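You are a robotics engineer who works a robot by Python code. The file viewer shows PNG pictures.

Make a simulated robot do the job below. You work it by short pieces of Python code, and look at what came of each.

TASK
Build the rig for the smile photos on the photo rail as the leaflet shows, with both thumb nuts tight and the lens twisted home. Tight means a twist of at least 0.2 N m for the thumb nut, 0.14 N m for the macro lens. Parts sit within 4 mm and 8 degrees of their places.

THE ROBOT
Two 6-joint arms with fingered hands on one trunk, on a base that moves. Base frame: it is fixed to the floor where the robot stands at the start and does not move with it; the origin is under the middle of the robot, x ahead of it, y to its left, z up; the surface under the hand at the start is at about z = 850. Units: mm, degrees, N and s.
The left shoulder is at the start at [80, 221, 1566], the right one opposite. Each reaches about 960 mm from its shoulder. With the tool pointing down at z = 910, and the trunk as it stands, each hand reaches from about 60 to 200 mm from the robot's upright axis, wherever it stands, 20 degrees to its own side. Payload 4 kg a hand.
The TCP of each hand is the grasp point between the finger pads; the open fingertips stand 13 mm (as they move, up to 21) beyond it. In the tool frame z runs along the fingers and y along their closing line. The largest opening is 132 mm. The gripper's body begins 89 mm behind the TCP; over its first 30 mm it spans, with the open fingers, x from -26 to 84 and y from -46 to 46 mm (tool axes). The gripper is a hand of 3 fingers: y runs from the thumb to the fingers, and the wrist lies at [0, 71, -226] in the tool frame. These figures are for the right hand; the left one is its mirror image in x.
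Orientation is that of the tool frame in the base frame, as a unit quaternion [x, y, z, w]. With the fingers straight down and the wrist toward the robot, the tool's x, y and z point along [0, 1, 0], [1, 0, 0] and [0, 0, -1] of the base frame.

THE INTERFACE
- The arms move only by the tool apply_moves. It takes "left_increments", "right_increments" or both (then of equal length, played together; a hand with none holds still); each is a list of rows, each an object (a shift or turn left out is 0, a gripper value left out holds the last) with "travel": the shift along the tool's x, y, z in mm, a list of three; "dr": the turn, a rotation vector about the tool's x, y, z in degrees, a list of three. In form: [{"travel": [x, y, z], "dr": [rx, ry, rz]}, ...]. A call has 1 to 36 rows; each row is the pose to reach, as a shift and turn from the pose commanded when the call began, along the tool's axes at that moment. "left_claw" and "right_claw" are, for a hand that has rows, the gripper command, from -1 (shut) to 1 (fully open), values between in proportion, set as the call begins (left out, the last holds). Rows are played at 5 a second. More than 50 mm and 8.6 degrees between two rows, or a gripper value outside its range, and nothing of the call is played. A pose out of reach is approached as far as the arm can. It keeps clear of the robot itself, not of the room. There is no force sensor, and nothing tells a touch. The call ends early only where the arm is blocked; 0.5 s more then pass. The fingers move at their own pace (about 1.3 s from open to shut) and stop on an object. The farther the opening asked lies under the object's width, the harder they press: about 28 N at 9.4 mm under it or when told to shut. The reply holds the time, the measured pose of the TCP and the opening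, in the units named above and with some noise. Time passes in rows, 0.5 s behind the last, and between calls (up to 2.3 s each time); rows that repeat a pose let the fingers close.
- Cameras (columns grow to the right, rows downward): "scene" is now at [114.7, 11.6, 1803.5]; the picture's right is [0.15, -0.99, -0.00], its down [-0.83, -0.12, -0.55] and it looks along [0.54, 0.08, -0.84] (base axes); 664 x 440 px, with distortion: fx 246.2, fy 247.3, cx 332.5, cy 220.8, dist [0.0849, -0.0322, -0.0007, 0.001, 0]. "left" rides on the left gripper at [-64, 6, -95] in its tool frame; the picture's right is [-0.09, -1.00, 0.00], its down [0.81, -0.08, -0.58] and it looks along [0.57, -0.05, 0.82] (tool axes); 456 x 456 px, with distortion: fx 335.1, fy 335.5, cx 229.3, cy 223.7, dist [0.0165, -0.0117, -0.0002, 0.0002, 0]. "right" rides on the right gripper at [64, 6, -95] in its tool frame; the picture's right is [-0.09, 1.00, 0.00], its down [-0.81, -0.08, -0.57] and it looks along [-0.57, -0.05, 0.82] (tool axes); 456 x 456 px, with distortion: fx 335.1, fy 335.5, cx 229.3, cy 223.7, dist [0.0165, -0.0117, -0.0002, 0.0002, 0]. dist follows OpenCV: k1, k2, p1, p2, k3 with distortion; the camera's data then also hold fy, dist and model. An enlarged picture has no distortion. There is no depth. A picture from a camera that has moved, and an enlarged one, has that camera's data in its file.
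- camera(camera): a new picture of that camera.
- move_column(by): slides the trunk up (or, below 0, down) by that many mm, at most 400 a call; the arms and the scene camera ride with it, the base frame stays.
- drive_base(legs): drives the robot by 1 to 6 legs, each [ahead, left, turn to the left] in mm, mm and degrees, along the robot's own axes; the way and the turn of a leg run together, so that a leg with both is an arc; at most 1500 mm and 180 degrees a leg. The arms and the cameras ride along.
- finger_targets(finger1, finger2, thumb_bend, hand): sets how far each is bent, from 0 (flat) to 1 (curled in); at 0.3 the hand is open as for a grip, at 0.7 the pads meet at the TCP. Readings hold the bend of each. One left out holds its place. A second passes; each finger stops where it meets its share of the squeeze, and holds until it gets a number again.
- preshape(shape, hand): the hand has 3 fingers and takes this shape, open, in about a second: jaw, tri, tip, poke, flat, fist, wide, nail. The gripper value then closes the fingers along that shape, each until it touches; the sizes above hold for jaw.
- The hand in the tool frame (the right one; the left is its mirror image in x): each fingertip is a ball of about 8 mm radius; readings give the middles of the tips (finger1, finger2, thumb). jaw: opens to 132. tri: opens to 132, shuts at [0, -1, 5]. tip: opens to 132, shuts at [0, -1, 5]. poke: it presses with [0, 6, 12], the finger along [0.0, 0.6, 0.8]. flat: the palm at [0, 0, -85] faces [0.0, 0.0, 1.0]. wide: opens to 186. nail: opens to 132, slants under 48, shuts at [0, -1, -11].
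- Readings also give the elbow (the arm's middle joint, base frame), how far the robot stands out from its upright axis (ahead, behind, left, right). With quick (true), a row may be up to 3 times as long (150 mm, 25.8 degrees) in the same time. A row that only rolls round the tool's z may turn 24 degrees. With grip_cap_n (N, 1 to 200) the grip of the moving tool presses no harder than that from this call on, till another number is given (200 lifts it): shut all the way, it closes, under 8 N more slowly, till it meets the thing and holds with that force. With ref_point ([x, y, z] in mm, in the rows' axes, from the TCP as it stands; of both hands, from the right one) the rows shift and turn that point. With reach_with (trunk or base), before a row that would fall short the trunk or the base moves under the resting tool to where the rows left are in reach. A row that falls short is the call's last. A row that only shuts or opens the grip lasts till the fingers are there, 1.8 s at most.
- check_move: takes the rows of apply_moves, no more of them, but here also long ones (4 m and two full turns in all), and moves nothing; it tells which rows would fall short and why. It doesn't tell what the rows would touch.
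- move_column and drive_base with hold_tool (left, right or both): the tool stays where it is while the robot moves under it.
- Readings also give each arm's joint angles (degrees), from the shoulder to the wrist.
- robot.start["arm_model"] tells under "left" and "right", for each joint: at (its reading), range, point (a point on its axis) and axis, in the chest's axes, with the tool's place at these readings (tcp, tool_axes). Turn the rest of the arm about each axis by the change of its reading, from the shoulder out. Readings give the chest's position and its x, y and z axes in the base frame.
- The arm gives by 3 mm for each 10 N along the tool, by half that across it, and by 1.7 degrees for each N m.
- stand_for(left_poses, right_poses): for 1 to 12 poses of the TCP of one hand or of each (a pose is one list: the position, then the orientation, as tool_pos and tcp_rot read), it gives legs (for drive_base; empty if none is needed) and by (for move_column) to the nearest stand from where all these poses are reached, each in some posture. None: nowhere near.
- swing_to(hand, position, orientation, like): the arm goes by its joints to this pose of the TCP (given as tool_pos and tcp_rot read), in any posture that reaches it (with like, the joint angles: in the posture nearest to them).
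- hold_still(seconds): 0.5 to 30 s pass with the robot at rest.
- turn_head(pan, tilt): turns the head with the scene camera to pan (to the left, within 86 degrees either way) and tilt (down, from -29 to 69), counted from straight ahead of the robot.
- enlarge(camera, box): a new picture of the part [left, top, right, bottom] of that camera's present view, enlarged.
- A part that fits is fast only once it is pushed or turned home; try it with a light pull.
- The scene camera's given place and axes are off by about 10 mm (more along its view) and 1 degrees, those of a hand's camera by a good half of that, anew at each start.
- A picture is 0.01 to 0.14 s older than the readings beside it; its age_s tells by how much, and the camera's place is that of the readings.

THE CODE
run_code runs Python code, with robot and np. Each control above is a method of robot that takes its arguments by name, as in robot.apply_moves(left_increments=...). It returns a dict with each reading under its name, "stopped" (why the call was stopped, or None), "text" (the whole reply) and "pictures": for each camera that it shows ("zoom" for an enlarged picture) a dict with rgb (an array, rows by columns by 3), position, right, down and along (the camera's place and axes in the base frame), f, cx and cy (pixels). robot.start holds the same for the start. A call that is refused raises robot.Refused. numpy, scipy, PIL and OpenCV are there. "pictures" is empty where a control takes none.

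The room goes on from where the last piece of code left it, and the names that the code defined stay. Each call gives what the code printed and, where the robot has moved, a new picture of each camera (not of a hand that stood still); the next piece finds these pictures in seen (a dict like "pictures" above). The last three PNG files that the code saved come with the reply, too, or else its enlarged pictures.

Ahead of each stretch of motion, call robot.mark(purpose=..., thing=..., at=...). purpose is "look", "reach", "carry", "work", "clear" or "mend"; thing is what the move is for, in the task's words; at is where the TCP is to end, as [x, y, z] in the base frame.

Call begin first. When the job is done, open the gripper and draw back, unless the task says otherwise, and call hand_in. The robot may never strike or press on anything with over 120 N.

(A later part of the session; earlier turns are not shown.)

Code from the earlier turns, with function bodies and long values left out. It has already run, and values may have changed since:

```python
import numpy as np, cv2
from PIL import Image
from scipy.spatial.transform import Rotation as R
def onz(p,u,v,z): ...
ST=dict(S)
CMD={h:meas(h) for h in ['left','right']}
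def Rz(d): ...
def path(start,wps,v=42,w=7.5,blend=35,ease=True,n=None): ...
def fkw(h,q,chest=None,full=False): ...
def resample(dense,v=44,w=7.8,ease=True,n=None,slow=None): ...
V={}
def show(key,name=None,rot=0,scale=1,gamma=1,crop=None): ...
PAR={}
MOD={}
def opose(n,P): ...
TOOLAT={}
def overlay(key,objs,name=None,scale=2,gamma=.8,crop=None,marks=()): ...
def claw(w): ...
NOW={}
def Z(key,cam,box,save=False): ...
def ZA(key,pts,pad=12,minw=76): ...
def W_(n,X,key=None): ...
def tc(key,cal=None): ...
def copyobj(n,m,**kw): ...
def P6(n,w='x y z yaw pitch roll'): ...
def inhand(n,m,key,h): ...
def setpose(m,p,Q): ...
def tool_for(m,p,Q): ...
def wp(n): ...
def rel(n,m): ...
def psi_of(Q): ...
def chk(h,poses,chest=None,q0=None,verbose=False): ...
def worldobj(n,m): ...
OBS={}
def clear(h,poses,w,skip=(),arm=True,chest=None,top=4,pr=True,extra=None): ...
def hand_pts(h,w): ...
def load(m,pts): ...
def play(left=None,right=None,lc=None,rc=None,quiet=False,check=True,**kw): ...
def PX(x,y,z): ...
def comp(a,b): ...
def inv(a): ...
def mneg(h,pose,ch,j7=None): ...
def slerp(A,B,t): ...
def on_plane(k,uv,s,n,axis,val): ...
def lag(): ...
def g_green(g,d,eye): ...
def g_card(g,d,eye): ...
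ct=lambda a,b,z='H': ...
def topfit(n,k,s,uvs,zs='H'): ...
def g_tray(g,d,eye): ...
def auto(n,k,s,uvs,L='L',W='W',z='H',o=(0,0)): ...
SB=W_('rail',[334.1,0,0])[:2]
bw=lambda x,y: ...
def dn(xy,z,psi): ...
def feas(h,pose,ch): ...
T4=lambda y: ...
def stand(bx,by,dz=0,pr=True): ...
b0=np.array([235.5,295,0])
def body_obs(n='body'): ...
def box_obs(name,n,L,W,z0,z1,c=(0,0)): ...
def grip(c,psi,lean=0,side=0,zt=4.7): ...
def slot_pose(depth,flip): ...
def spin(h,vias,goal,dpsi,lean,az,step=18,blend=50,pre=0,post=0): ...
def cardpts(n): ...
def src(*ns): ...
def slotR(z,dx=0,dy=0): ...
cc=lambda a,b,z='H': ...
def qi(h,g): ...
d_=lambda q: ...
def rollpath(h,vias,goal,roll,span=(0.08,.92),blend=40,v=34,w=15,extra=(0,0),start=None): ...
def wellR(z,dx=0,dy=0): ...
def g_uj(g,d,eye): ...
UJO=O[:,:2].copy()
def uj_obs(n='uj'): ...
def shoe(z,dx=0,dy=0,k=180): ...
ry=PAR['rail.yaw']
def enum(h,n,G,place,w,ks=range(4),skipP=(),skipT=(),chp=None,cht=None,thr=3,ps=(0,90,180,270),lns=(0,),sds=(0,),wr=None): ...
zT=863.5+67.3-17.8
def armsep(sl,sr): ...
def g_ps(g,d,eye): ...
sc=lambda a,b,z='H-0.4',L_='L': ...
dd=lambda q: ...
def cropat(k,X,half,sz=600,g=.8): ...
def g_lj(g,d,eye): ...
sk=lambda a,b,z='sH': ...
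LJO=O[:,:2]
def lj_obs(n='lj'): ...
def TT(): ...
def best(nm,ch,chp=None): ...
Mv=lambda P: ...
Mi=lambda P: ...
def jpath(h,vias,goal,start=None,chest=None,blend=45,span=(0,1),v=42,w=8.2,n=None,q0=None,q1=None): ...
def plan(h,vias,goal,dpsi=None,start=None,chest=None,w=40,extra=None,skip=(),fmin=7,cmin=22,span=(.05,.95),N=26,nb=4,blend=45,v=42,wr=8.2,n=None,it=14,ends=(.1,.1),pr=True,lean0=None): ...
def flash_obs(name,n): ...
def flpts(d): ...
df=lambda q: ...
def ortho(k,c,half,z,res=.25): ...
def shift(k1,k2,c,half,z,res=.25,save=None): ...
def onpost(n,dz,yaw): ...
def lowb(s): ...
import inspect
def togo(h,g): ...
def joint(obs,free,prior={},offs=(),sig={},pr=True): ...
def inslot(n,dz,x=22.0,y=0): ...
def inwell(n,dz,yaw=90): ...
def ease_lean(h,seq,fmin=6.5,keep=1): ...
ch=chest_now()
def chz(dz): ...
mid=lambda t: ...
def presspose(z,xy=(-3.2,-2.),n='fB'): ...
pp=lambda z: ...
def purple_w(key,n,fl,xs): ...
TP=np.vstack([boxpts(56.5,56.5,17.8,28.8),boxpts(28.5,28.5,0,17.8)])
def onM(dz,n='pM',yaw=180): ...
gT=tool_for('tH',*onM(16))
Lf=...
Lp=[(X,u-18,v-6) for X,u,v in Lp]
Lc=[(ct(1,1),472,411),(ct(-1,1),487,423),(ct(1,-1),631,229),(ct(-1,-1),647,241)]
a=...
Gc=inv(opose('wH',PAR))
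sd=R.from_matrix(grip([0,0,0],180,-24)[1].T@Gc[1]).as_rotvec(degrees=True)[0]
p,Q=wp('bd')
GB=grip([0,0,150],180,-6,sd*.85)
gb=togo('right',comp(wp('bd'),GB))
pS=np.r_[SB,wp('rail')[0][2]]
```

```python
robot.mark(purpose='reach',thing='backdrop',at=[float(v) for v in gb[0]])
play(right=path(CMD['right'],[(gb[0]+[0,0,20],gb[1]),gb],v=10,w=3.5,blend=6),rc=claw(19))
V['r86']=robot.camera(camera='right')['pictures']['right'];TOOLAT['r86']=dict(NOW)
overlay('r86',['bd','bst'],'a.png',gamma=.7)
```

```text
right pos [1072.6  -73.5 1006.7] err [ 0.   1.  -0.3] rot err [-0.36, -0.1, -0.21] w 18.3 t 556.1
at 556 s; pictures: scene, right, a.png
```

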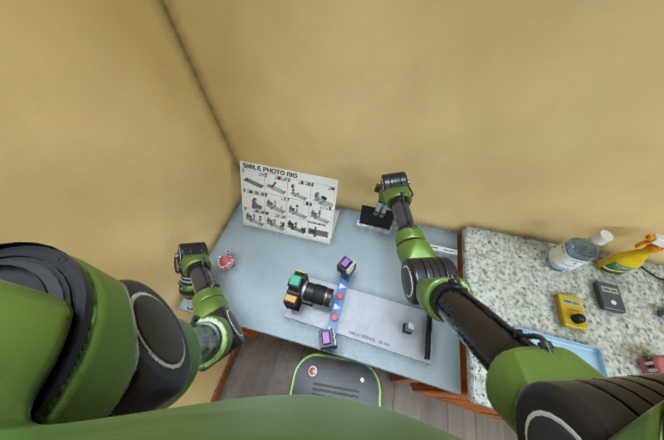

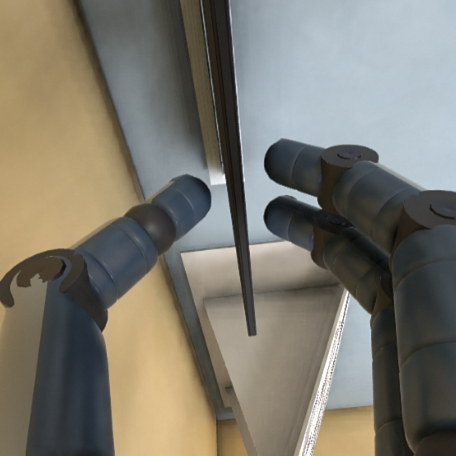

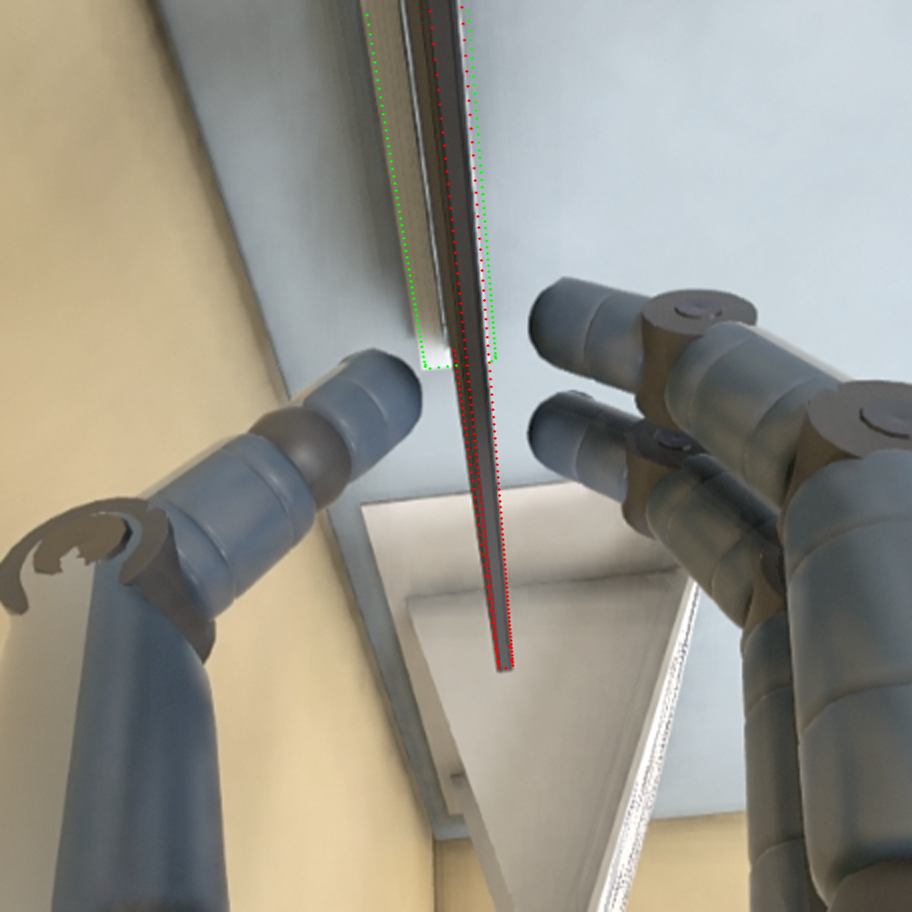

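```python
play(right=[CMD['right']]*3,rc=-1);print(ST['right_fingertips'])
V['r87']=robot.camera(camera='right')['pictures']['right'];TOOLAT['r87']=dict(NOW)
overlay('r87',['bd','bst'],'a.png',gamma=.7)
a=np.hstack([overlay('l52j',['lj'],scale=1.5),overlay('l53j',['lj'],scale=1.5)]);Image.fromarray(a).save('b.png')
print(LJO,UJO);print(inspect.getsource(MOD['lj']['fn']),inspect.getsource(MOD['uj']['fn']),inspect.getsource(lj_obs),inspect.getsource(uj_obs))
print({k:round(float(v),1) for k,v in PAR.items() if k.startswith((MOD['lj']['type']+':',MOD['uj']['type']+':'))})
print([k for k in V if k.endswith('j')])
```

```text
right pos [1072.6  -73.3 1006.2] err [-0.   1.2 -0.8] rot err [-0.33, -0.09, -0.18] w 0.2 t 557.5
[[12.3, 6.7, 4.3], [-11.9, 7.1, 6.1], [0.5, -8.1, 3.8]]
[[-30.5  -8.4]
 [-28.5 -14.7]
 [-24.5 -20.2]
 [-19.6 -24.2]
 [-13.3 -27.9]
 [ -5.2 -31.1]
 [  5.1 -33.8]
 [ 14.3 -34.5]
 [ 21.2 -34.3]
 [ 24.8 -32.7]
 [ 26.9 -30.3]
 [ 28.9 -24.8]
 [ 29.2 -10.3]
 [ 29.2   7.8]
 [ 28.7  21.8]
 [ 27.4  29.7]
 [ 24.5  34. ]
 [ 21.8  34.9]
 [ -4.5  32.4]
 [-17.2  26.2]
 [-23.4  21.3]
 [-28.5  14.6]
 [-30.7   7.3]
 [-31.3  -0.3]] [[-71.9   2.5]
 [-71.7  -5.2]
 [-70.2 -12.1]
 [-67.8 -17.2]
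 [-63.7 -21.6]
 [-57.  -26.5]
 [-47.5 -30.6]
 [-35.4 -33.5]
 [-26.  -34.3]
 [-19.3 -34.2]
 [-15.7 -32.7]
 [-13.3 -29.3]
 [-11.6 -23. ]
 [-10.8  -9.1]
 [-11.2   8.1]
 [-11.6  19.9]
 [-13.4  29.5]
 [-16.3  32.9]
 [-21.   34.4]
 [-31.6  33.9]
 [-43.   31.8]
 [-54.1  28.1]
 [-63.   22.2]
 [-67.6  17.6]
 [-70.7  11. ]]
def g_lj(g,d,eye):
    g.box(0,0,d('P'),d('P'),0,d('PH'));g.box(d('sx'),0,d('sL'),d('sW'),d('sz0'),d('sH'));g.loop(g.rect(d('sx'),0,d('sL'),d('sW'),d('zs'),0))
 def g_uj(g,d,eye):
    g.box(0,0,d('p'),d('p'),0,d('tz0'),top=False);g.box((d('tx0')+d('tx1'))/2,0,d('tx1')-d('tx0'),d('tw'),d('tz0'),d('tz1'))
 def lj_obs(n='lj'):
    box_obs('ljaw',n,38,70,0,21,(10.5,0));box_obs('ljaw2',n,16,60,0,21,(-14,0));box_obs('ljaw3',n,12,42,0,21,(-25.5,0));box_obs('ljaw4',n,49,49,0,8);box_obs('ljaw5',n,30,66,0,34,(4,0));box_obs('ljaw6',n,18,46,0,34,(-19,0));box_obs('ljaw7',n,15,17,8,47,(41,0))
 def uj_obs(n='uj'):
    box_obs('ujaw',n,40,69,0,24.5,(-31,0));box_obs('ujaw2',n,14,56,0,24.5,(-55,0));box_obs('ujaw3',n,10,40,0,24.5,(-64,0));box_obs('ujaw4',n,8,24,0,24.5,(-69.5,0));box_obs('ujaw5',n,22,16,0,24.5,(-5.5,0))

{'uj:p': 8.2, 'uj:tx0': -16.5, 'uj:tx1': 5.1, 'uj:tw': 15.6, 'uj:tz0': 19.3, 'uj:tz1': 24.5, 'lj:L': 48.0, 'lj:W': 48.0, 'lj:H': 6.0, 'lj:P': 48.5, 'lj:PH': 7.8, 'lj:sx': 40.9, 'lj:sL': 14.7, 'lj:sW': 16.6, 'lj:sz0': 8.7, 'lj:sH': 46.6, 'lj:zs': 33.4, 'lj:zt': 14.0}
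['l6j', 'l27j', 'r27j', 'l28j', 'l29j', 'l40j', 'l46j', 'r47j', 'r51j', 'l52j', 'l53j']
at 558 s; pictures: scene, right, a.png, b.png
```

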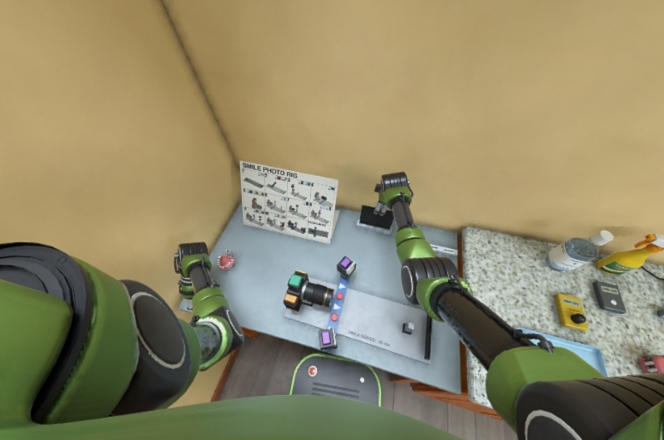

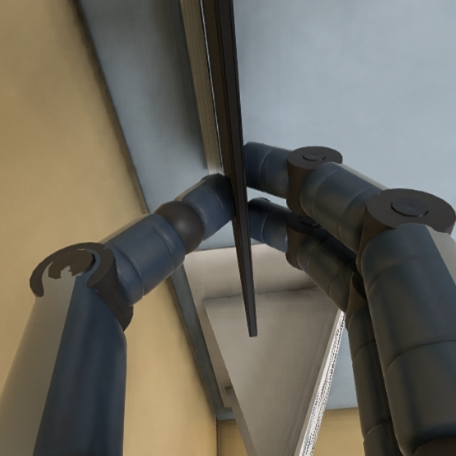

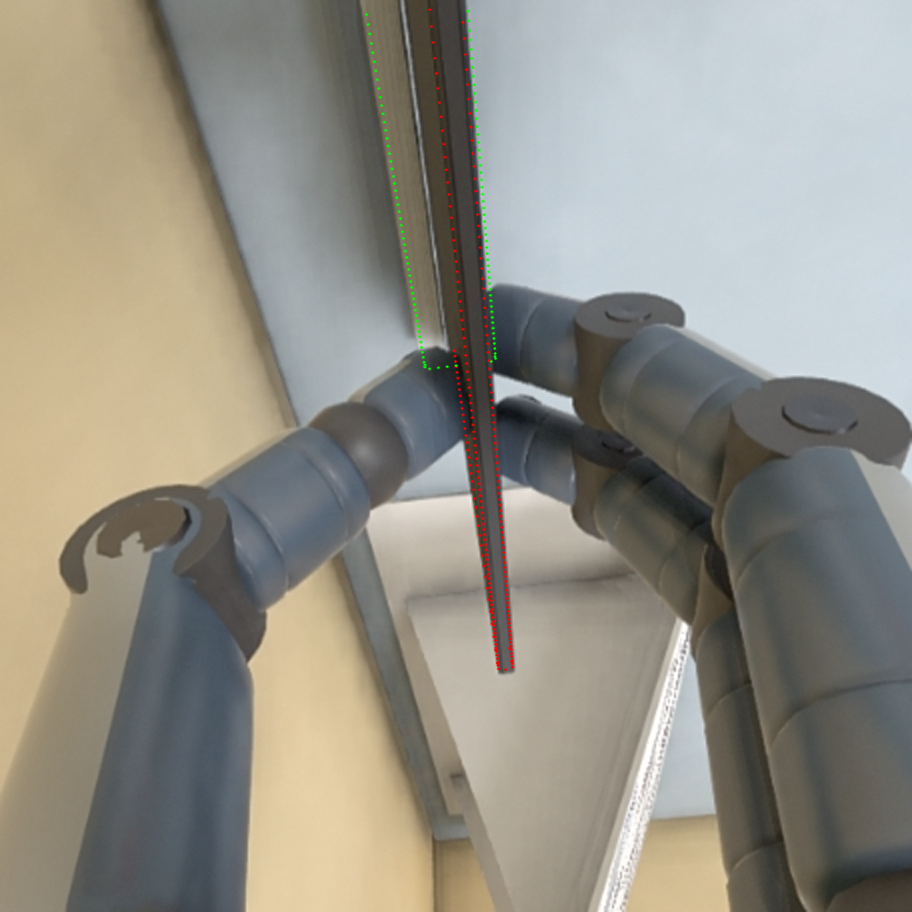

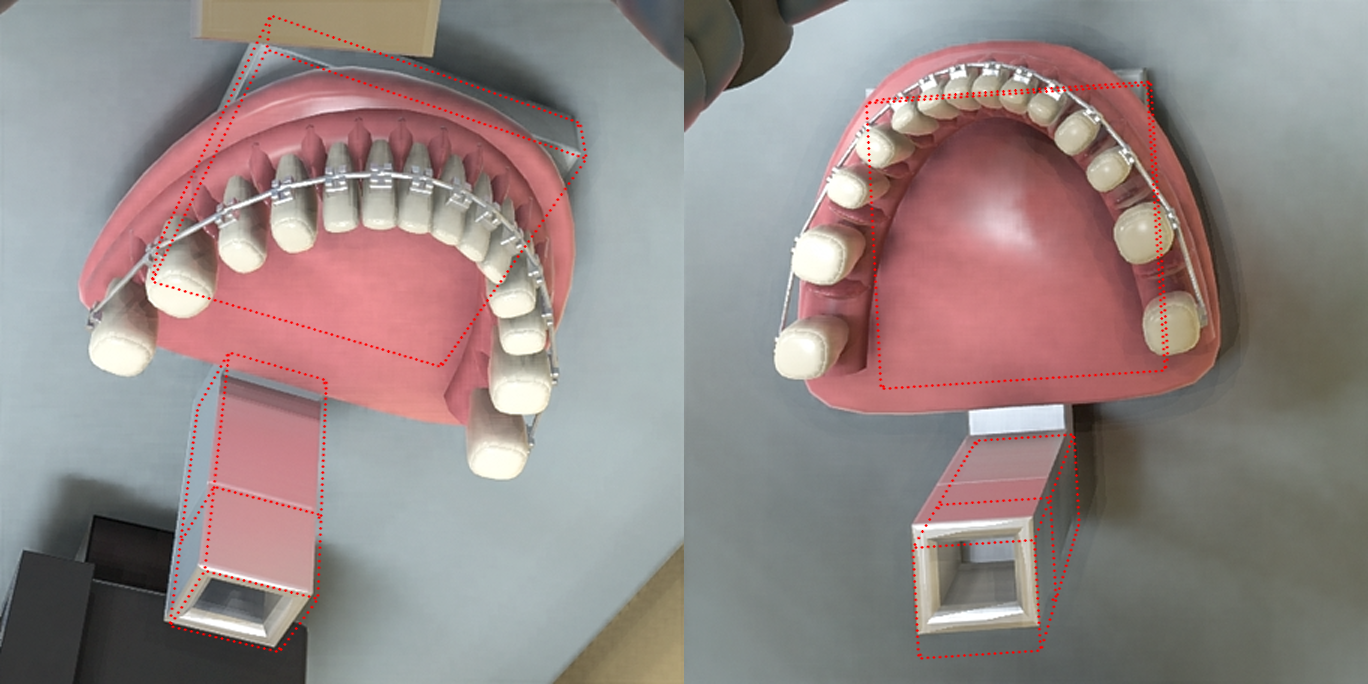

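```python
copyobj('bd','bA');inhand('bA','bH','r87','right');BDP=np.array([[0,y,z] for y in np.linspace(-70,70,7) for z in np.linspace(0,162,7)])
OBS.pop('backdrop',None)
pj=np.r_[wp('pM')[0][:2],zT+22];GJ=grip([9,0,16.5],270,18)
Ls=[gT,(gT[0]-[0,0,30],gT[1]),(gT[0]+[0,30,60],gT[1]),comp((pj,Rz(ry)),GJ),comp((pj+[0,0,40],Rz(ry)),GJ)]
print([qi('left',g_) for g_ in Ls])
def sep1(gl,gr,ex=None):
    t=np.linspace(0,1,10)[:,None];S=[]
    for hh,(p,Q) in (('left',gl),('right',gr)):
        q=mneg(hh,(p,Q),ch);pts=fkw(hh,q,ch,True)[2];X,Rr,N=hand_pts(hh,70 if hh=='left' else 10)
        Y=np.vstack([p+X@Q.T,pts[3]+t*(pts[5]-pts[3]),pts[1]+t*(pts[3]-pts[1])]);RR=np.r_[Rr,np.linspace(65,48,10),np.full(10,70)]
        if hh=='right' and ex is not None: Y=np.vstack([Y,p+ex@Q.T]);RR=np.r_[RR,np.zeros(len(ex))]
        S.append((Y,RR))
    return int((np.linalg.norm(S[0][0][:,None]-S[1][0][None],axis=2)-S[0][1][:,None]-S[1][1][None]).min())
ex=load('bH',BDP);gS=tool_for('bH',pS+[0,0,40],Rz(ry));print(gS[0],psi_of(gS[1]))
for x,y in ((900,-330),(850,-340),(800,-350),(800,-400),(750,-380),(750,-430),(700,-420),(680,-470)):
    for yw in (-30,-60,-90):
        gg=tool_for('bH',np.array([x,y,945.]),Rz(yw));f=feas('right',gg,ch)
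        if f<6: print(x,y,yw,'f',round(f));continue
        print(x,y,yw,round(f),[sep1(l,gg,ex) for l in Ls],clear('right',[gg],4,extra=ex,pr=False))
```

```text
[([-54.0, 15.0, 0.0, 75.0, 35.0, -69.0, 133.0], np.float64(14.5)), ([-54.0, 16.0, 0.0, 69.0, 36.0, -64.0, 129.0], np.float64(14.7)), ([-52.0, 11.0, 0.0, 91.0, 34.0, -79.0, 138.0], np.float64(15.4)), ([-66.0, 5.0, 0.0, 84.0, -30.0, -56.0, -106.0], np.float64(11.2)), ([-66.0, 4.0, 0.0, 91.0, -28.0, -62.0, -110.0], np.float64(11.5))]
[ 632.3 -247.7 1055.9] 77.13903948433611
900 -330 -30 f 3
900 -330 -60 33 [14, 30, 24, -11, -23] 55.5
900 -330 -90 20 [3, 20, 12, -16, -32] 70.2
850 -340 -30 f -1
850 -340 -60 30 [31, 46, 38, 2, -8] 38.1
850 -340 -90 19 [18, 33, 25, -6, -18] 68.0
800 -350 -30 f -5
800 -350 -60 26 [52, 65, 57, 16, 3] 23.9
800 -350 -90 20 [36, 51, 43, 8, -6] 49.8
800 -400 -30 f -5
800 -400 -60 20 [69, 79, 71, 19, 13] 20.0
800 -400 -90 23 [55, 66, 58, 12, 5] 20.0
750 -380 -30 f -3
750 -380 -60 19 [82, 93, 85, 32, 21] 20.0
750 -380 -90 23 [66, 79, 71, 24, 12] 21.1
750 -430 -30 f 2
750 -430 -60 13 [95, 103, 94, 33, 28] 20.0
750 -430 -90 26 [82, 91, 83, 27, 21] 20.0
700 -420 -30 6 [120, 128, 115, 46, 42] 20.0
700 -420 -60 9 [111, 121, 111, 47, 38] 20.0
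700 -420 -90 26 [98, 108, 100, 41, 30] 20.0
680 -470 -30 13 [132, 135, 118, 46, 41] 20.0
680 -470 -60 f 2
680 -470 -90 29 [115, 123, 111, 42, 38] 20.0
at 558 s; pictures: none, as the robot has not moved
```

```python
for ps,ln,sd in ((270,18,0),(270,18,-10),(270,18,10),(90,-15,0),(90,-5,0),(90,-15,-8),(90,-8,-8),(90,5,-8)):
    G=grip([9,0,16.5],ps,ln,sd);l0=comp((pj,Rz(ry)),G);l1=comp((pj+[0,0,30],Rz(ry)),G);gp=comp(wp('lj'),G)
    print(ps,ln,sd,'pick',qi('left',gp),clear('left',[gp],84,skip=('ljaw',),pr=False),'place',qi('left',l0),qi('left',l1)[1])
    if qi('left',l1)[1]>3:
        print('     ',[(x,y,yw,min(sep1(l,tool_for('bH',np.array([x,y,950.]),Rz(yw)),ex) for l in (l0,l1))) for x,y,yw in ((750,-400,-75),(700,-420,-80),(640,-450,-90),(620,-520,-100))])
for x,y,yw in ((750,-400,-75),(700,-420,-80),(640,-450,-90),(620,-520,-100)): print(qi('right',tool_for('bH',np.array([x,y,950.]),Rz(yw))))
print(OBS['counter'])
```

```text
270 18 0 pick ([37.0, 5.0, 0.0, 69.0, -29.0, -38.0, -110.0], np.float64(45.2)) 4.3 place ([-66.0, 5.0, 0.0, 84.0, -30.0, -56.0, -106.0], np.float64(11.2)) 11.5
      [(750, -400, -75, 22), (700, -420, -80, 35), (640, -450, -90, 48), (620, -520, -100, 43)]
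270 18 -10 pick ([41.0, 9.0, 0.0, 65.0, -14.0, -43.0, -122.0], 49.7) -0.6 place ([-61.0, 8.0, 0.0, 81.0, -18.0, -60.0, -114.0], np.float64(10.9)) 11.0
      [(750, -400, -75, 40), (700, -420, -80, 56), (640, -450, -90, 74), (620, -520, -100, 74)]
270 18 10 pick ([33.0, 2.0, 0.0, 70.0, -50.0, -35.0, -92.0], np.float64(38.6)) -4.4 place ([-70.0, 2.0, 0.0, 85.0, -44.0, -53.0, -96.0], np.float64(12.4)) 13.0
      [(750, -400, -75, 5), (700, -420, -80, 16), (640, -450, -90, 21), (620, -520, -100, 19)]
90 -15 0 pick ([47.0, 30.0, 0.0, 34.0, 32.0, -92.0, 22.0], np.float64(21.6)) -12.9 place ([-53.0, 22.0, 0.0, 62.0, 38.0, -103.0, 42.0], 11.5) 7.1
      [(750, -400, -75, 83), (700, -420, -80, 110), (640, -450, -90, 136), (620, -520, -100, 130)]
90 -5 0 pick ([44.0, 41.0, 0.0, 14.0, 27.0, -86.0, 27.0], np.float64(1.9)) -12.5 place ([-56.0, 27.0, 0.0, 54.0, 33.0, -106.0, 48.0], 9.4) 4.5
      [(750, -400, -75, 51), (700, -420, -80, 80), (640, -450, -90, 112), (620, -520, -100, 121)]
90 -15 -8 pick ([45.0, 21.0, 0.0, 49.0, 29.0, -90.0, 26.0], 24.7) 1.2 place ([-55.0, 17.0, 0.0, 70.0, 33.0, -100.0, 43.0], np.float64(14.1)) 10.6
      [(750, -400, -75, 65), (700, -420, -80, 89), (640, -450, -90, 115), (620, -520, -100, 119)]
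90 -8 -8 pick ([43.0, 25.0, 0.0, 44.0, 25.0, -91.0, 32.0], 24.0) 1.2 place ([-58.0, 21.0, 0.0, 65.0, 29.0, -102.0, 48.0], 13.0) 8.3
      [(750, -400, -75, 40), (700, -420, -80, 66), (640, -450, -90, 95), (620, -520, -100, 108)]
90 5 -8 pick ([38.0, 37.0, 0.0, 24.0, 19.0, -87.0, 41.0], np.float64(11.6)) 1.2 place ([-61.0, 29.0, 0.0, 53.0, 24.0, -104.0, 56.0], 10.7) 5.3
      [(750, -400, -75, 1), (700, -420, -80, 29), (640, -450, -90, 61), (620, -520, -100, 76)]
([30.0, -1.0, 0.0, 118.0, -19.0, -86.0, -141.0], 28.9)
([37.0, -5.0, 0.0, 122.0, -18.0, -86.0, -143.0], 24.8)
([47.0, -7.0, 0.0, 125.0, -18.0, -86.0, -142.0], np.float64(19.9))
([55.0, 0.0, 0.0, 117.0, -19.0, -86.0, -140.0], 29.0)
('b', array([ 700. , -900. ,  462.5]), array([350. , 500. , 462.5]), array([[ 1. ,  0.2,  0. ],
       [-0.2,  1. ,  0. ],
       [ 0. ,  0. ,  1. ]]))
at 558 s; pictures: none, as the robot has not moved
```

```python
GJ=grip([9,0,16.5],270,15,-2);l0=comp((pj,Rz(ry)),GJ);l1=comp((pj+[0,0,30],Rz(ry)),GJ);print(qi('left',l0),qi('left',l1))
for nm,gg in (('left',l1),('right',tool_for('bH',np.array([700,-420,950.]),Rz(-80)))):
    print(nm,np.round(fkw(nm,mneg(nm,gg,ch),ch,True)[2][[1,3,5]]))
res_=[]
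b0=wp('bd')[0]
for x in (560,620,680,740,800,860,920):
  for y in (-420,-470,-520,-570,-620):
    for yw in (-60,-90,-110):
        gg=tool_for('bH',np.array([x,y,975.]),Rz(yw));f=feas('right',gg,ch)
        if f<8: continue
        s=min(sep1(l,gg,ex) for l in (l0,l1));d=np.hypot(x-b0[0],y-b0[1])+np.hypot(x-SB[0],y-SB[1])
        res_.append((s,round(d),x,y,yw,round(f)))
for lim in (40,50,60,70,80): print(lim,sorted([r for r in res_ if r[0]>=lim],key=lambda r:r[1])[:3])
```

```text
([-66.0, 7.0, 0.0, 83.0, -29.0, -59.0, -109.0], np.float64(9.5)) ([-66.0, 7.0, 0.0, 88.0, -27.0, -64.0, -111.0], np.float64(9.8))
Traceback (most recent call last):
  File "code428", line 4, in <module>
    print(nm,np.round(fkw(nm,mneg(nm,gg,ch),ch,True)[2][[1,3,5]]))
                      ~~~~~~~~~~~~~~~~~~~~~~~~~~~~~~~~~^^^^^^^^^
TypeError: list indices must be integers or slices, not list
at 558 s; pictures: none, as the robot has not moved
```

```python
for nm,gg in (('left',l1),('right',tool_for('bH',np.array([700,-420,950.]),Rz(-80)))):
    print(nm,np.round(np.array(fkw(nm,mneg(nm,gg,ch),ch,True)[2])[[1,3,5]]))
res_=[]
b0=wp('bd')[0]
for x in (560,620,680,740,800,860,920):
  for y in (-420,-470,-520,-570,-620):
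    for yw in (-60,-90,-110):
        gg=tool_for('bH',np.array([x,y,975.]),Rz(yw));f=feas('right',gg,ch)
        if f<8: continue
        s=min(sep1(l,gg,ex) for l in (l0,l1));d=np.hypot(x-b0[0],y-b0[1])+np.hypot(x-SB[0],y-SB[1])
        res_.append((s,round(d),x,y,yw,round(f)))
for lim in (40,50,60,70,80): print(lim,sorted([r for r in res_ if r[0]>=lim],key=lambda r:r[1])[:3])
print(max(res_))
```

```text
left [[ 454.  286. 1583.]
 [ 483.  210. 1215.]
 [ 601. -113. 1205.]]
right [[ 421. -154. 1583.]
 [ 427. -159. 1206.]
 [ 668. -371. 1332.]]
40 [(49, 746, 620, -420, -90, 12), (44, 746, 620, -420, -110, 15), (47, 827, 620, -470, -90, 20)]
50 [(55, 869, 920, -520, -60, 18), (53, 869, 920, -520, -90, 32), (60, 869, 920, -520, -110, 23)]
60 [(60, 869, 920, -520, -110, 23), (69, 936, 860, -570, -60, 10), (63, 936, 860, -570, -90, 33)]
70 [(91, 952, 920, -570, -60, 15), (89, 952, 920, -570, -90, 37), (96, 952, 920, -570, -110, 28)]
80 [(91, 952, 920, -570, -60, 15), (89, 952, 920, -570, -90, 37), (96, 952, 920, -570, -110, 28)]
(137, 1039, 920, -620, -110, 35)
at 558 s; pictures: none, as the robot has not moved
```

```python
gW=tool_for('bH',np.array([645,-440,962.]),Rz(-95));print(qi('right',gW))
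p0,Q0=CMD['right'];upd_=wp('bd')[1][:,2]*.5+np.array([0,0,.5]);st=(p0+upd_*34,Q0)
sR=plan('right',[st[0]+[-25,-20,55],np.array([800,-360,1120.])],gW,start=st,w=4,extra=ex,it=16,cmin=30)
SR=[(p0+upd_*d,Q0) for d in (4,12,23)]+[st]+sR
pl,Ql=CMD['left'];stl=(pl+[0,-3,14],Ql)
m=lambda t:slerp(Ql,gT[1],t)
sL=path(stl,[(np.array([722,490,955.]),m(.12)),(np.array([712,310,1092.]),m(.3)),(np.array([680,20,1098.]),m(.7)),(gT[0]+[2,22,48],m(.98)),gT],v=42,w=7.5,blend=70)
print([round(feas('left',g_,ch)) for g_ in sL])
sL=ease_lean('left',sL,fmin=6);sL=resample([stl]+sL,42,8.2);chk('left',sL);clear('left',sL,52,extra=load('tH',TP))
SL=[(pl+[0,0,4],Ql),stl]+sL
n=max(len(SL),len(SR));print(len(SL),len(SR),[sep1(a,b,ex) for a,b in zip(SL+[SL[-1]]*(n-len(SL)),SR+[SR[-1]]*(n-len(SR)))])
print(np.array([np.r_[p,np.degrees(np.arccos((Q@opose('bH',PAR)[1])[2,2]))] for p,Q in sR]).round())
```

```text
([44.0, -7.0, 0.0, 127.0, -22.0, -90.0, -137.0], 20.3)
right rows 16 min margin 13 at 0 max step 10 elbow 241 minJ4 62 end q [  44.6   -7.1    0.   126.8  -21.7  -89.8 -137. ]
clear right [('counter', (29.7, 'load', 10)), ('bstand', (49.1, 'load', 0)), ('cstand', (53.0, 'load', 1))]
[7, 0, -6, -13, -20, -26, -32, -36, -38, -37, -32, -26, -20, -13, -7, 0, 7, 15, 19, 17, 15, 15, 15]
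[ 5.5 10.1 15.1 21.5 32.3 29.8 34.  33.8 34.1 35.  36.2 33.7 29.9 25.  18.5  9.9  0.   0.   0.   0.   0.   0.   0. ]
left rows 24 min margin 0 at 9 max step 12 elbow 181 minJ4 75 end q [-54.7  15.1   0.   75.3  34.6 -68.6 133.1]
clear left [('gW', (15.1, 'load', 10)), ('postM', (16.0, 'load', 23)), ('table', (22.1, 'load', 0)), ('bodyshoe', (39.2, 'load', 10))]
26 20 [298, 298, 298, 297, 294, 291, 290, 293, 296, 299, 301, 301, 301, 291, 266, 240, 214, 194, 181, 175, 165, 149, 138, 131, 124, 123]
[[1064.  -81. 1058.    1.]
 [1042. -103. 1077.    1.]
 [1015. -133. 1076.    1.]
 [ 987. -161. 1075.    0.]
 [ 958. -189. 1078.    0.]
 [ 929. -216. 1083.    0.]
 [ 899. -242. 1088.    0.]
 [ 869. -269. 1094.    0.]
 [ 840. -296. 1098.    0.]
 [ 811. -324. 1103.    0.]
 [ 780. -349. 1106.    0.]
 [ 747. -371. 1108.    0.]
 [ 713. -394. 1110.    0.]
 [ 682. -418. 1115.    0.]
 [ 657. -434. 1115.    0.]
 [ 644. -440. 1115.    0.]]
at 558 s; pictures: none, as the robot has not moved
```

```python
gT=tool_for('tH',*onM(16,yaw=270));print(qi('left',gT),psi_of(gT[1]),qi('left',(gT[0]-[0,0,35],gT[1])))
stl=(pl+[0,-3,14],Ql)
sL=plan('left',[stl[0]+[10,-70,110],np.array([760,250,1100.]),np.array([720,-20,1090.]),gT[0]+[8,18,45]],gT,start=stl,dpsi=-190,w=52,extra=load('tH',TP),it=22,cmin=30,span=(0,.85),ends=(.12,.1),wr=8.4)
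print([round(feas('left',g_,ch)) for g_ in sL])
SL=[(pl+[0,0,4],Ql),stl]+sL
n=max(len(SL),len(SR));print(len(SL),len(SR),[sep1(a,b,ex) for a,b in zip(SL+[SL[-1]]*(n-len(SL)),SR+[SR[-1]]*(n-len(SR)))])
print(np.array([np.r_[p,psi_of(Q),np.degrees(np.arccos((Q@opose('tH',PAR)[1])[2,2]))] for p,Q in sL]).round())
```

```text
([-67.0, 8.0, 0.0, 85.0, -31.0, -66.0, -112.0], np.float64(8.2)) 167.17201320999192 ([-67.0, 9.0, 0.0, 78.0, -32.0, -61.0, -109.0], np.float64(7.7))
left rows 26 min margin 7 at 11 max step 9 elbow 204 minJ4 74 end q [ -67.1    8.2    0.    84.4  -31.1  -66.1 -111.7]
clear left [('postM', (16.0, 'load', 24)), ('gW', (30.1, 'load', 12)), ('bodyshoe', (53.8, 'load', 10))]
[10, 7, 7, 8, 8, 9, 9, 9, 8, 8, 8, 7, 7, 8, 9, 11, 13, 16, 19, 21, 20, 18, 14, 11, 9, 8]
28 20 [298, 298, 298, 298, 298, 298, 298, 299, 300, 301, 301, 301, 301, 301, 297, 271, 241, 212, 184, 160, 138, 119, 106, 92, 66, 46, 35, 33]
[[ 725.  585.  907.   -8.    2.]
 [ 727.  567.  935.  -16.    3.]
 [ 731.  545.  955.  -24.    4.]
 [ 735.  519.  973.  -32.    3.]
 [ 738.  488.  989.  -41.    2.]
 [ 742.  456. 1003.  -49.    2.]
 [ 744.  425. 1019.  -57.    2.]
 [ 747.  395. 1036.  -66.    1.]
 [ 749.  365. 1054.  -74.    1.]
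 [ 751.  334. 1072.  -82.    1.]
 [ 752.  304. 1089.  -91.    1.]
 [ 753.  272. 1104.  -99.    1.]
 [ 750.  237. 1112. -107.    1.]
 [ 743.  200. 1112. -115.    1.]
 [ 735.  160. 1109. -124.    1.]
 [ 727.  120. 1103. -132.    1.]
 [ 720.   80. 1096. -140.    1.]
 [ 713.   39. 1088. -148.    1.]
 [ 707.    1. 1078. -156.    2.]
 [ 698.  -31. 1065. -165.    1.]
 [ 689.  -59. 1052. -173.    1.]
 [ 680.  -87. 1039.  180.    1.]
 [ 669. -125. 1026.  174.    1.]
 [ 661. -157. 1013.  167.    0.]
 [ 654. -172.  987.  167.    0.]
 [ 652. -177.  973.  167.    0.]]
at 558 s; pictures: none, as the robot has not moved
```

```python
V['s88']=robot.camera(camera='scene')['pictures']['scene'];TOOLAT['s88']=dict(NOW)
Z('s88c','scene',[440,200,640,400][:2]+[664,348]);show('s88c','a.png',scale=1.5)
c=tc('s88')
for nm,uv in (('bottle',(562,258)),('meter',(571,311)),('grey',(609,297)),('bluetray',(520,330)),('edge1',(466,228)),('edge2',(467,385))): print(nm,onz(c,*uv,925).round())
for x,y in ((900,-540),(900,-560),(880,-580),(930,-540)):
    for yw in (-80,-100):
        gg=tool_for('bH',np.array([x,y,965.]),Rz(yw));print(x,y,yw,qi('right',gg),[sep1(l,gg,ex) for l in (gT,sL[-3],l0,l1)],clear('right',[gg],4,extra=ex,pr=False))
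```

```text
bottle [ 943. -776.  925.]
meter [ 742. -720.  925.]
grey [ 801. -872.  925.]
bluetray [ 667. -530.  925.]
edge1 [1057. -451.  925.]
edge2 [ 499. -321.  925.]
900 -540 -80 ([33.0, 30.0, 0.0, 77.0, -21.0, -78.0, -135.0], 36.6) [49, 53, 69, 56] 40.0
900 -540 -100 ([31.0, 32.0, 0.0, 75.0, -30.0, -86.0, -116.0], 29.5) [52, 54, 72, 58] 40.0
900 -560 -80 ([34.0, 32.0, 0.0, 74.0, -20.0, -76.0, -136.0], 35.6) [63, 65, 83, 69] 40.0
900 -560 -100 ([33.0, 34.0, 0.0, 71.0, -29.0, -84.0, -117.0], 31.5) [67, 66, 86, 72] 40.0
880 -580 -80 ([37.0, 32.0, 0.0, 75.0, -18.0, -75.0, -139.0], 32.9) [69, 71, 89, 76] 40.0
880 -580 -100 ([35.0, 33.0, 0.0, 72.0, -28.0, -83.0, -119.0], 32.4) [71, 71, 91, 77] 40.0
930 -540 -80 ([31.0, 34.0, 0.0, 70.0, -22.0, -76.0, -133.0], 39.3) [64, 63, 84, 70] 40.0
930 -540 -100 ([29.0, 36.0, 0.0, 67.0, -31.0, -84.0, -113.0], 31.3) [70, 66, 90, 74] 40.0
at 558 s; pictures: a.png
```

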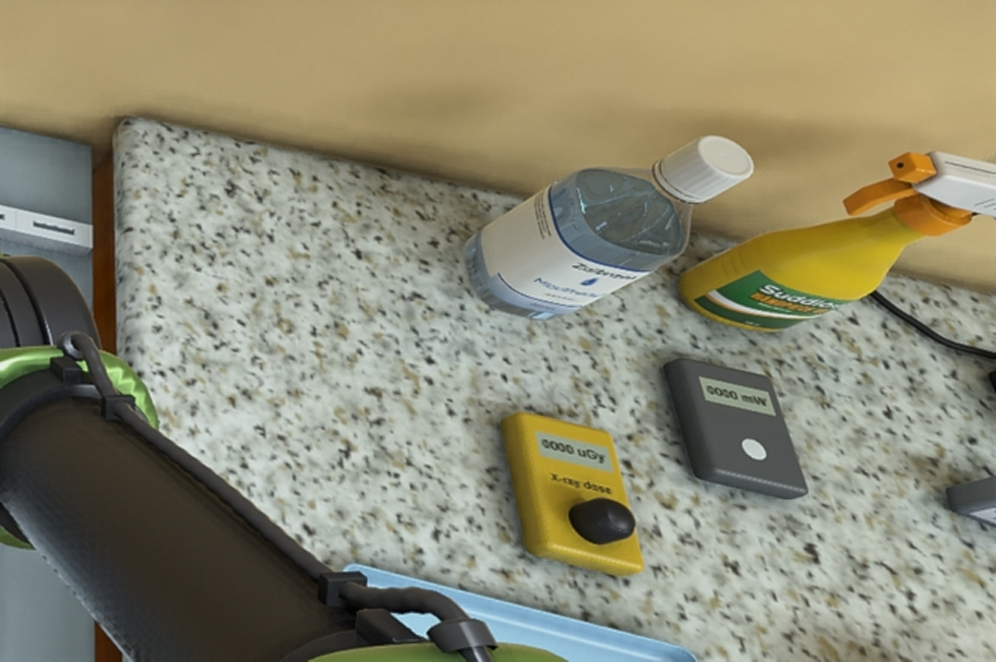

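```python
OBS['bottle']=('b',np.array([943,-776,1040.]),np.array([55,55,120.]),np.eye(3));OBS['meter']=('b',np.array([742,-720,945.]),np.array([70,50,25.]),np.eye(3));OBS['bluetray']=('b',np.array([580,-640,935.]),np.array([110,140,15.]),np.eye(3))
gW=tool_for('bH',np.array([915,-560,968.]),Rz(-92));print(qi('right',gW))
sR=plan('right',[st[0]+[-35,-25,60],np.array([975,-380,1130.])],gW,start=st,w=4,extra=ex,it=16,cmin=36)
SR=[(p0+upd_*d,Q0) for d in (4,12,23)]+[st]+sR
n=max(len(SL),len(SR));ss=[sep1(a,b,ex) for a,b in zip(SL+[SL[-1]]*(n-len(SL)),SR+[SR[-1]]*(n-len(SR)))];print(len(SL),len(SR),ss)
if min(ss)>60 and clear('right',sR,4,extra=ex)>28:
    robot.mark(purpose='carry',thing='tray and backdrop',at=[float(v) for v in gT[0]])
    play(left=SL,right=SR)
    worldobj('tH','tA')
    Z('l89z','left',[85,0,345,260]);overlay('l89z',['tA','pM','sM'],'a.png',gamma=.7);show('l89z','b.png',scale=2,gamma=.7)
```

```text
([32.0, 35.0, 0.0, 69.0, -27.0, -80.0, -123.0], 35.4)
right rows 15 min margin 13 at 0 max step 7 elbow 386 minJ4 62 end q [  32.6   35.1    0.    69.6  -26.3  -79.5 -123.3]
clear right [('counter', (36.0, 'load', 8)), ('bstand', (47.1, 'load', 0)), ('cstand', (55.7, 'load', 1))]
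28 19 [298, 298, 298, 298, 298, 298, 300, 300, 301, 301, 301, 301, 301, 301, 298, 276, 255, 232, 208, 180, 156, 139, 127, 113, 88, 71, 71, 73]
clear right [('bstand', (27.9, 'load', 0)), ('counter', (36.0, 'load', 9)), ('wallB', (51.4, 't1', 0)), ('table', (53.4, 'load', 0))]
at 558 s; pictures: none, as the robot has not moved
```

```python
robot.mark(purpose='carry',thing='tray and backdrop',at=[float(v) for v in gT[0]])
play(left=SL,right=SR)
worldobj('tH','tA')
Z('l89z','left',[85,0,345,260]);overlay('l89z',['tA','pM','sM'],'a.png',gamma=.7);show('l89z','b.png',scale=2,gamma=.7)
ZA('s89',np.array([W_('pM',[a,b,c]) for a in(-35,35) for b in (-35,35) for c in (0,120)]),pad=3,minw=30)
overlay('s89',['tA','pM','sM'],'c.png',scale=1.5)
```

```text
left pos [ 649.4 -178.9  972.3] err [-2.4 -1.9 -1. ] rot err [-0.08, -0.04, 0.04] w 51.3 t 564.4
right pos [ 911.8 -559.1 1122.3] err [-2.3  1.2  1.3] rot err [-0.02, -0.18, -0.15] w 0.2 t 564.4
at 564 s; pictures: scene, right, left, a.png, b.png, c.png
```

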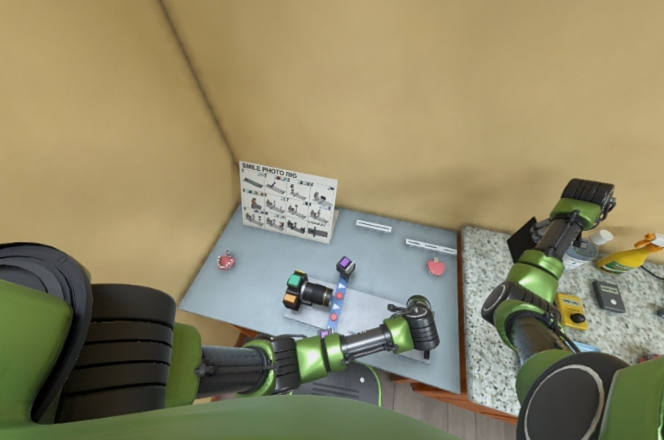

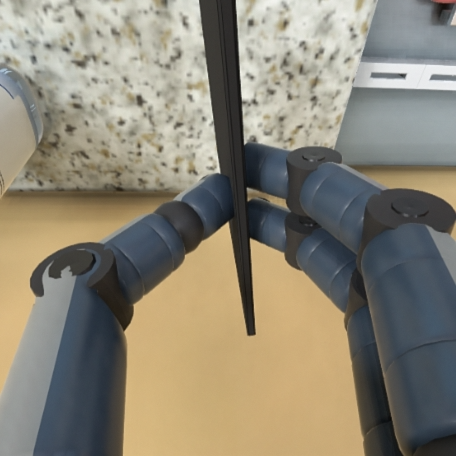

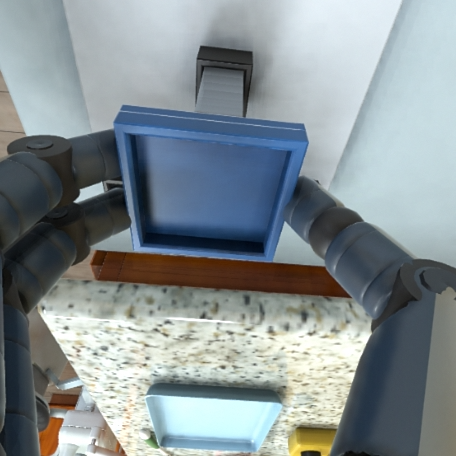

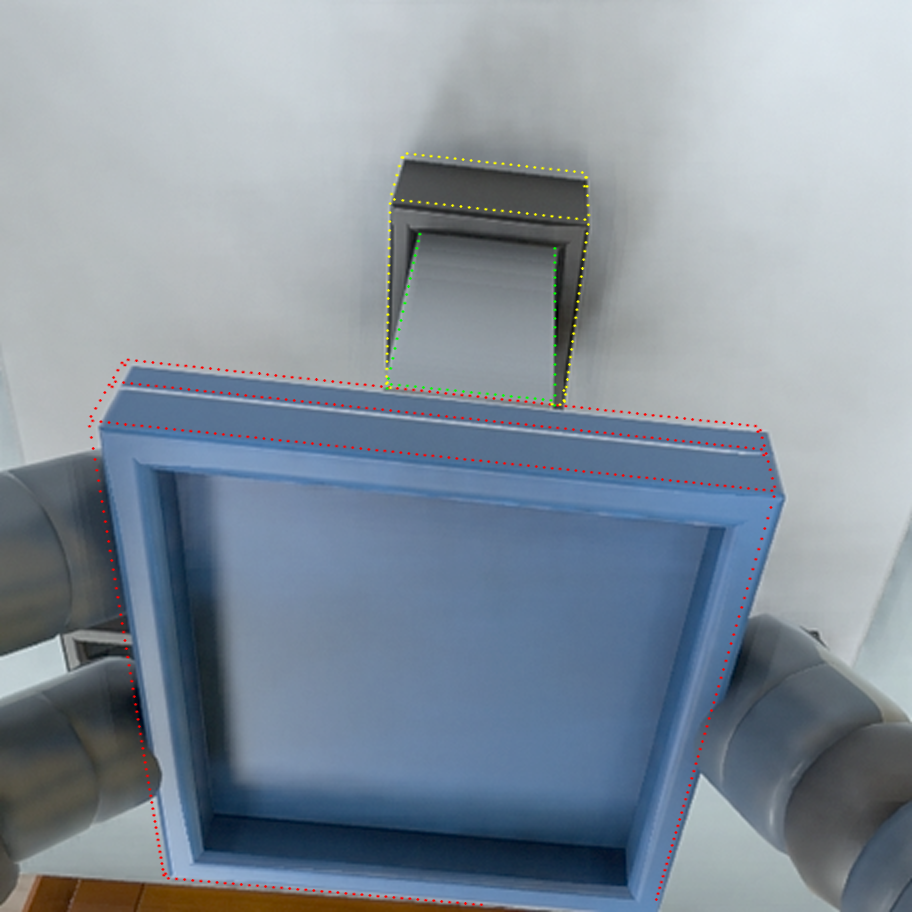

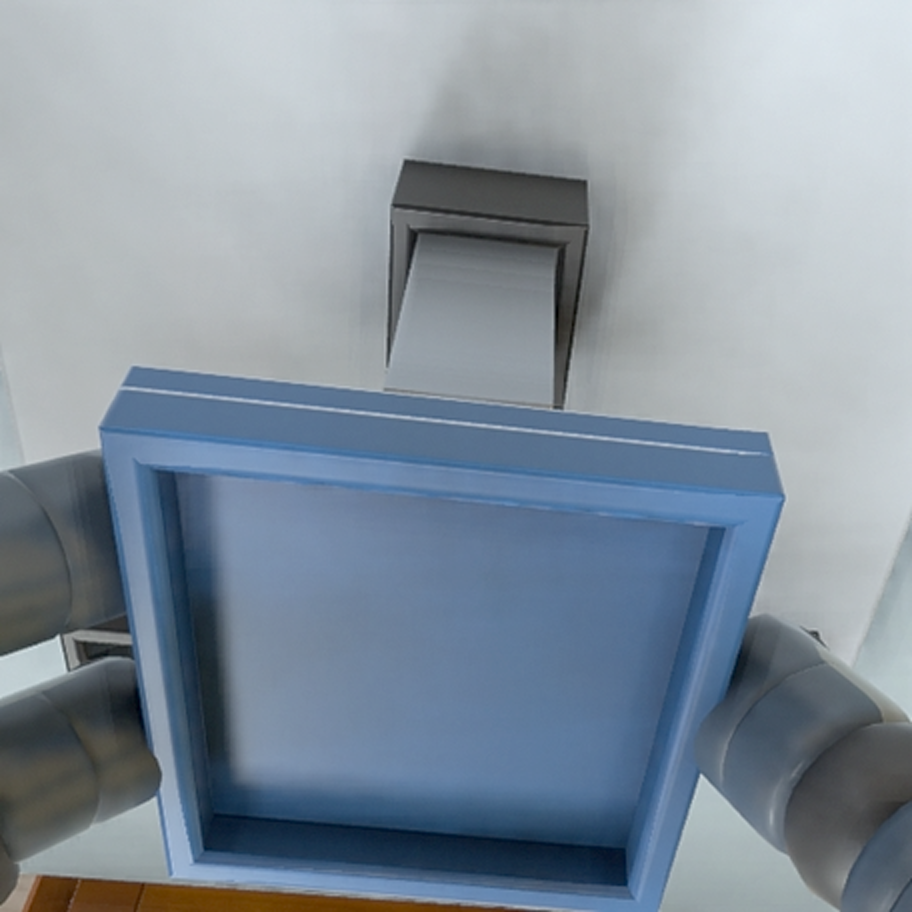

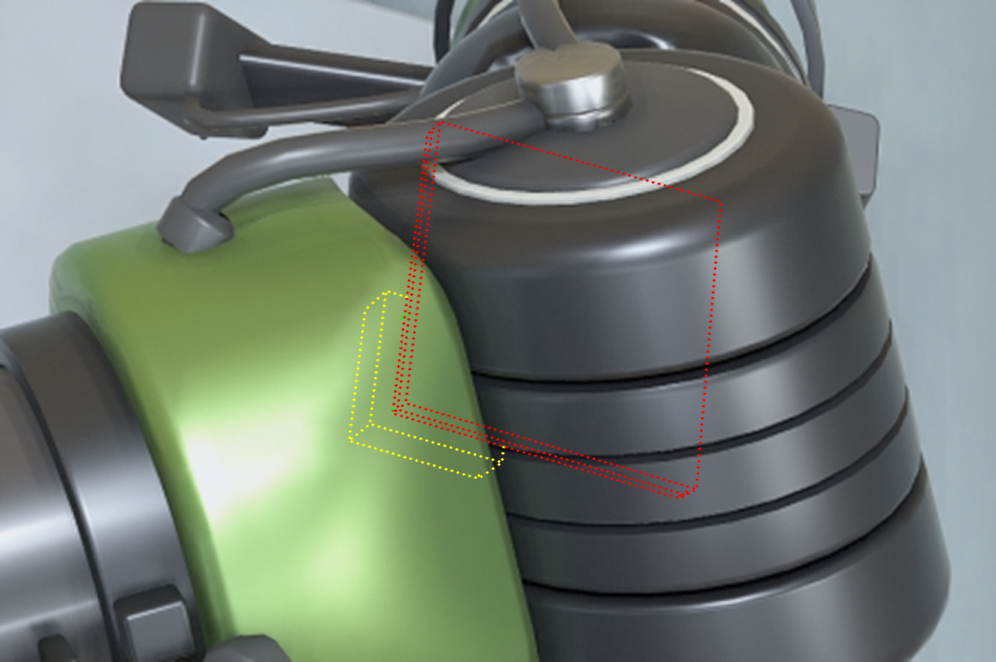

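```python
Z('l89t','left',[85,70,335,320]);show('l89t','b.png',scale=2,gamma=.7)
print(MOD['pM'],MOD['sM'],{k:round(float(v),1) for k,v in PAR.items() if k.startswith((MOD['pM']['type']+':',MOD['sM']['type']+':'))})
Z('l89p','left',[180,35,270,125]);show('l89p','a.png',scale=2,gamma=.7)
```

```text
{'type': 'post', 'fn': <function g_box at 0x7f06d13b1c60>, 'parent': 'sM'} {'type': 'ps', 'fn': <function g_ps at 0x7f06d1415260>} {'post:L': 19.8, 'post:W': 19.8, 'post:H': 67.3, 'ps:L': 28.6, 'ps:H': 20.2, 'ps:I': 20.7}
at 564 s; pictures: b.png, a.png
```

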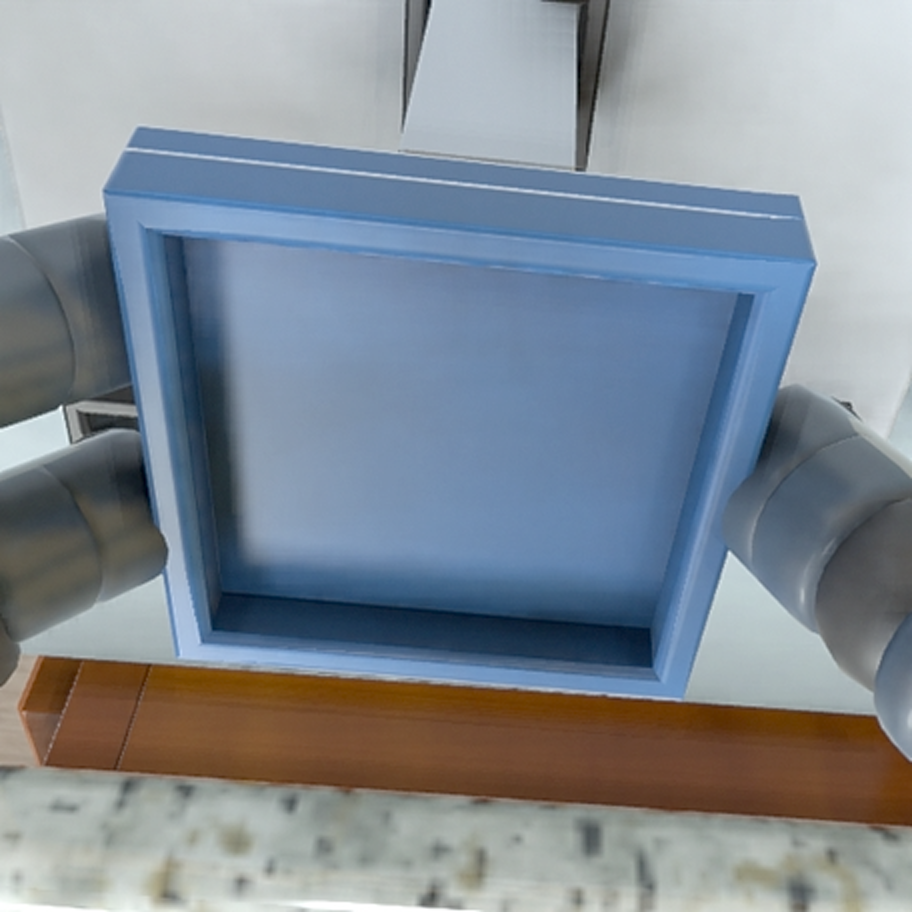

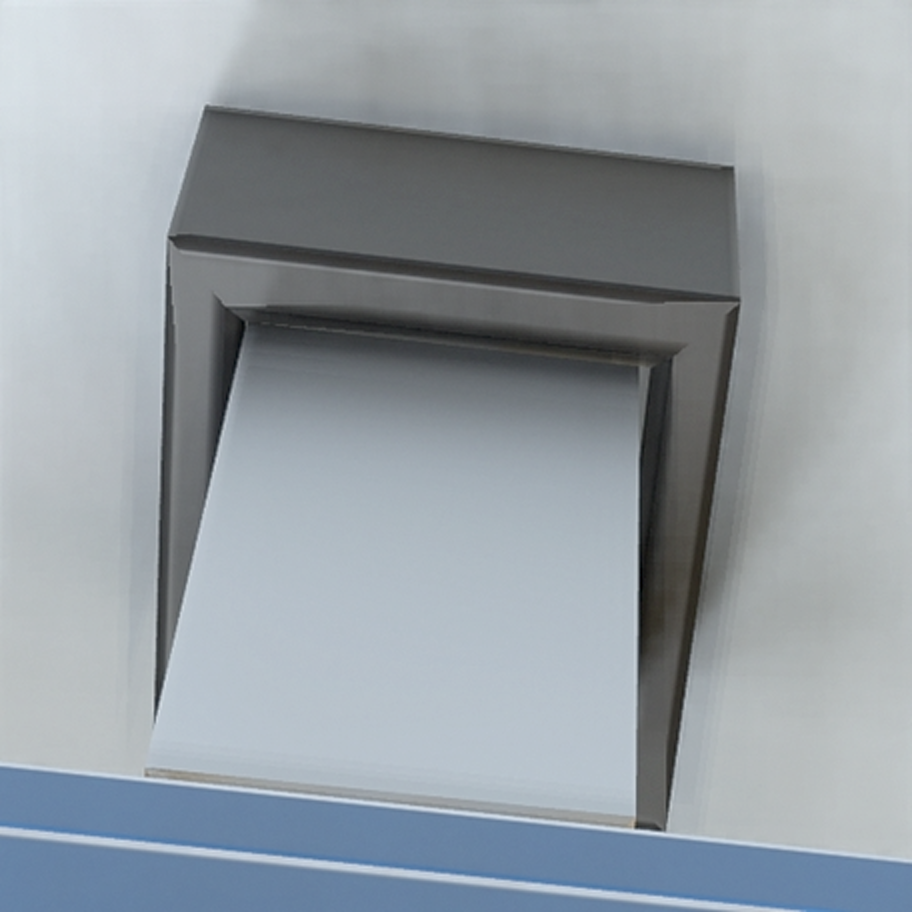

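```python
Lt=auto('tA','l89t',2,[(103,190),(817,262),(684,700),(177,659)])+auto('tA','l89t',2,[(136,126),(799,195)],z='z0')
Ls=auto('sM','l89p',2,[(168,236),(741,299)],'L','L','H')+auto('sM','l89p',2,[(206,105),(734,167)],'L','L',0)
Lp=auto('pM','l89p',2,[(146,768),(636,818)])
copyobj('sM','sM0')
joint([('tA','l89t',2,Lt),('sM','l89p',2,Ls),('pM','l89p',2,Lp)],P6('tA','x y z yaw pitch roll')+P6('sM','x y z yaw')+P6('pM','x y')+['tray:L','tray:W'],prior={'sM.z':1.5,'pM.x':.4,'pM.y':.4,'tray:L':(56.5,.2),'tray:W':(56.5,.2)},sig={'l89p':1.5})
print(rel('tA','pM'));inhand('tA','tH','l89t','left')
```

```text
tA.x=648.63(0.15)  tA.y=-179.73(0.28)  tA.z=945.09(0.29)  tA.yaw=167.36(0.16)  tA.pitch=-0.38(0.30)  tA.roll=-0.20(0.28)  sM.x=650.50(0.11)  sM.y=-178.08(0.22)  sM.z=863.56(0.64)  sM.yaw=77.51(0.26)  pM.x=0.30(0.15)  pM.y=0.45(0.11)  tray:L=56.55(0.18)  tray:W=56.48(0.18) offs [] 
res [0.5 0.2 0.1 0.2 0.7 0.5 0.4 0.9 0.7 1.1 1.1 0.8]
(array([-2.3,  1. , 81.5]), array([89.9, -0.4, -0.2]))
at 564 s; pictures: none, as the robot has not moved
```

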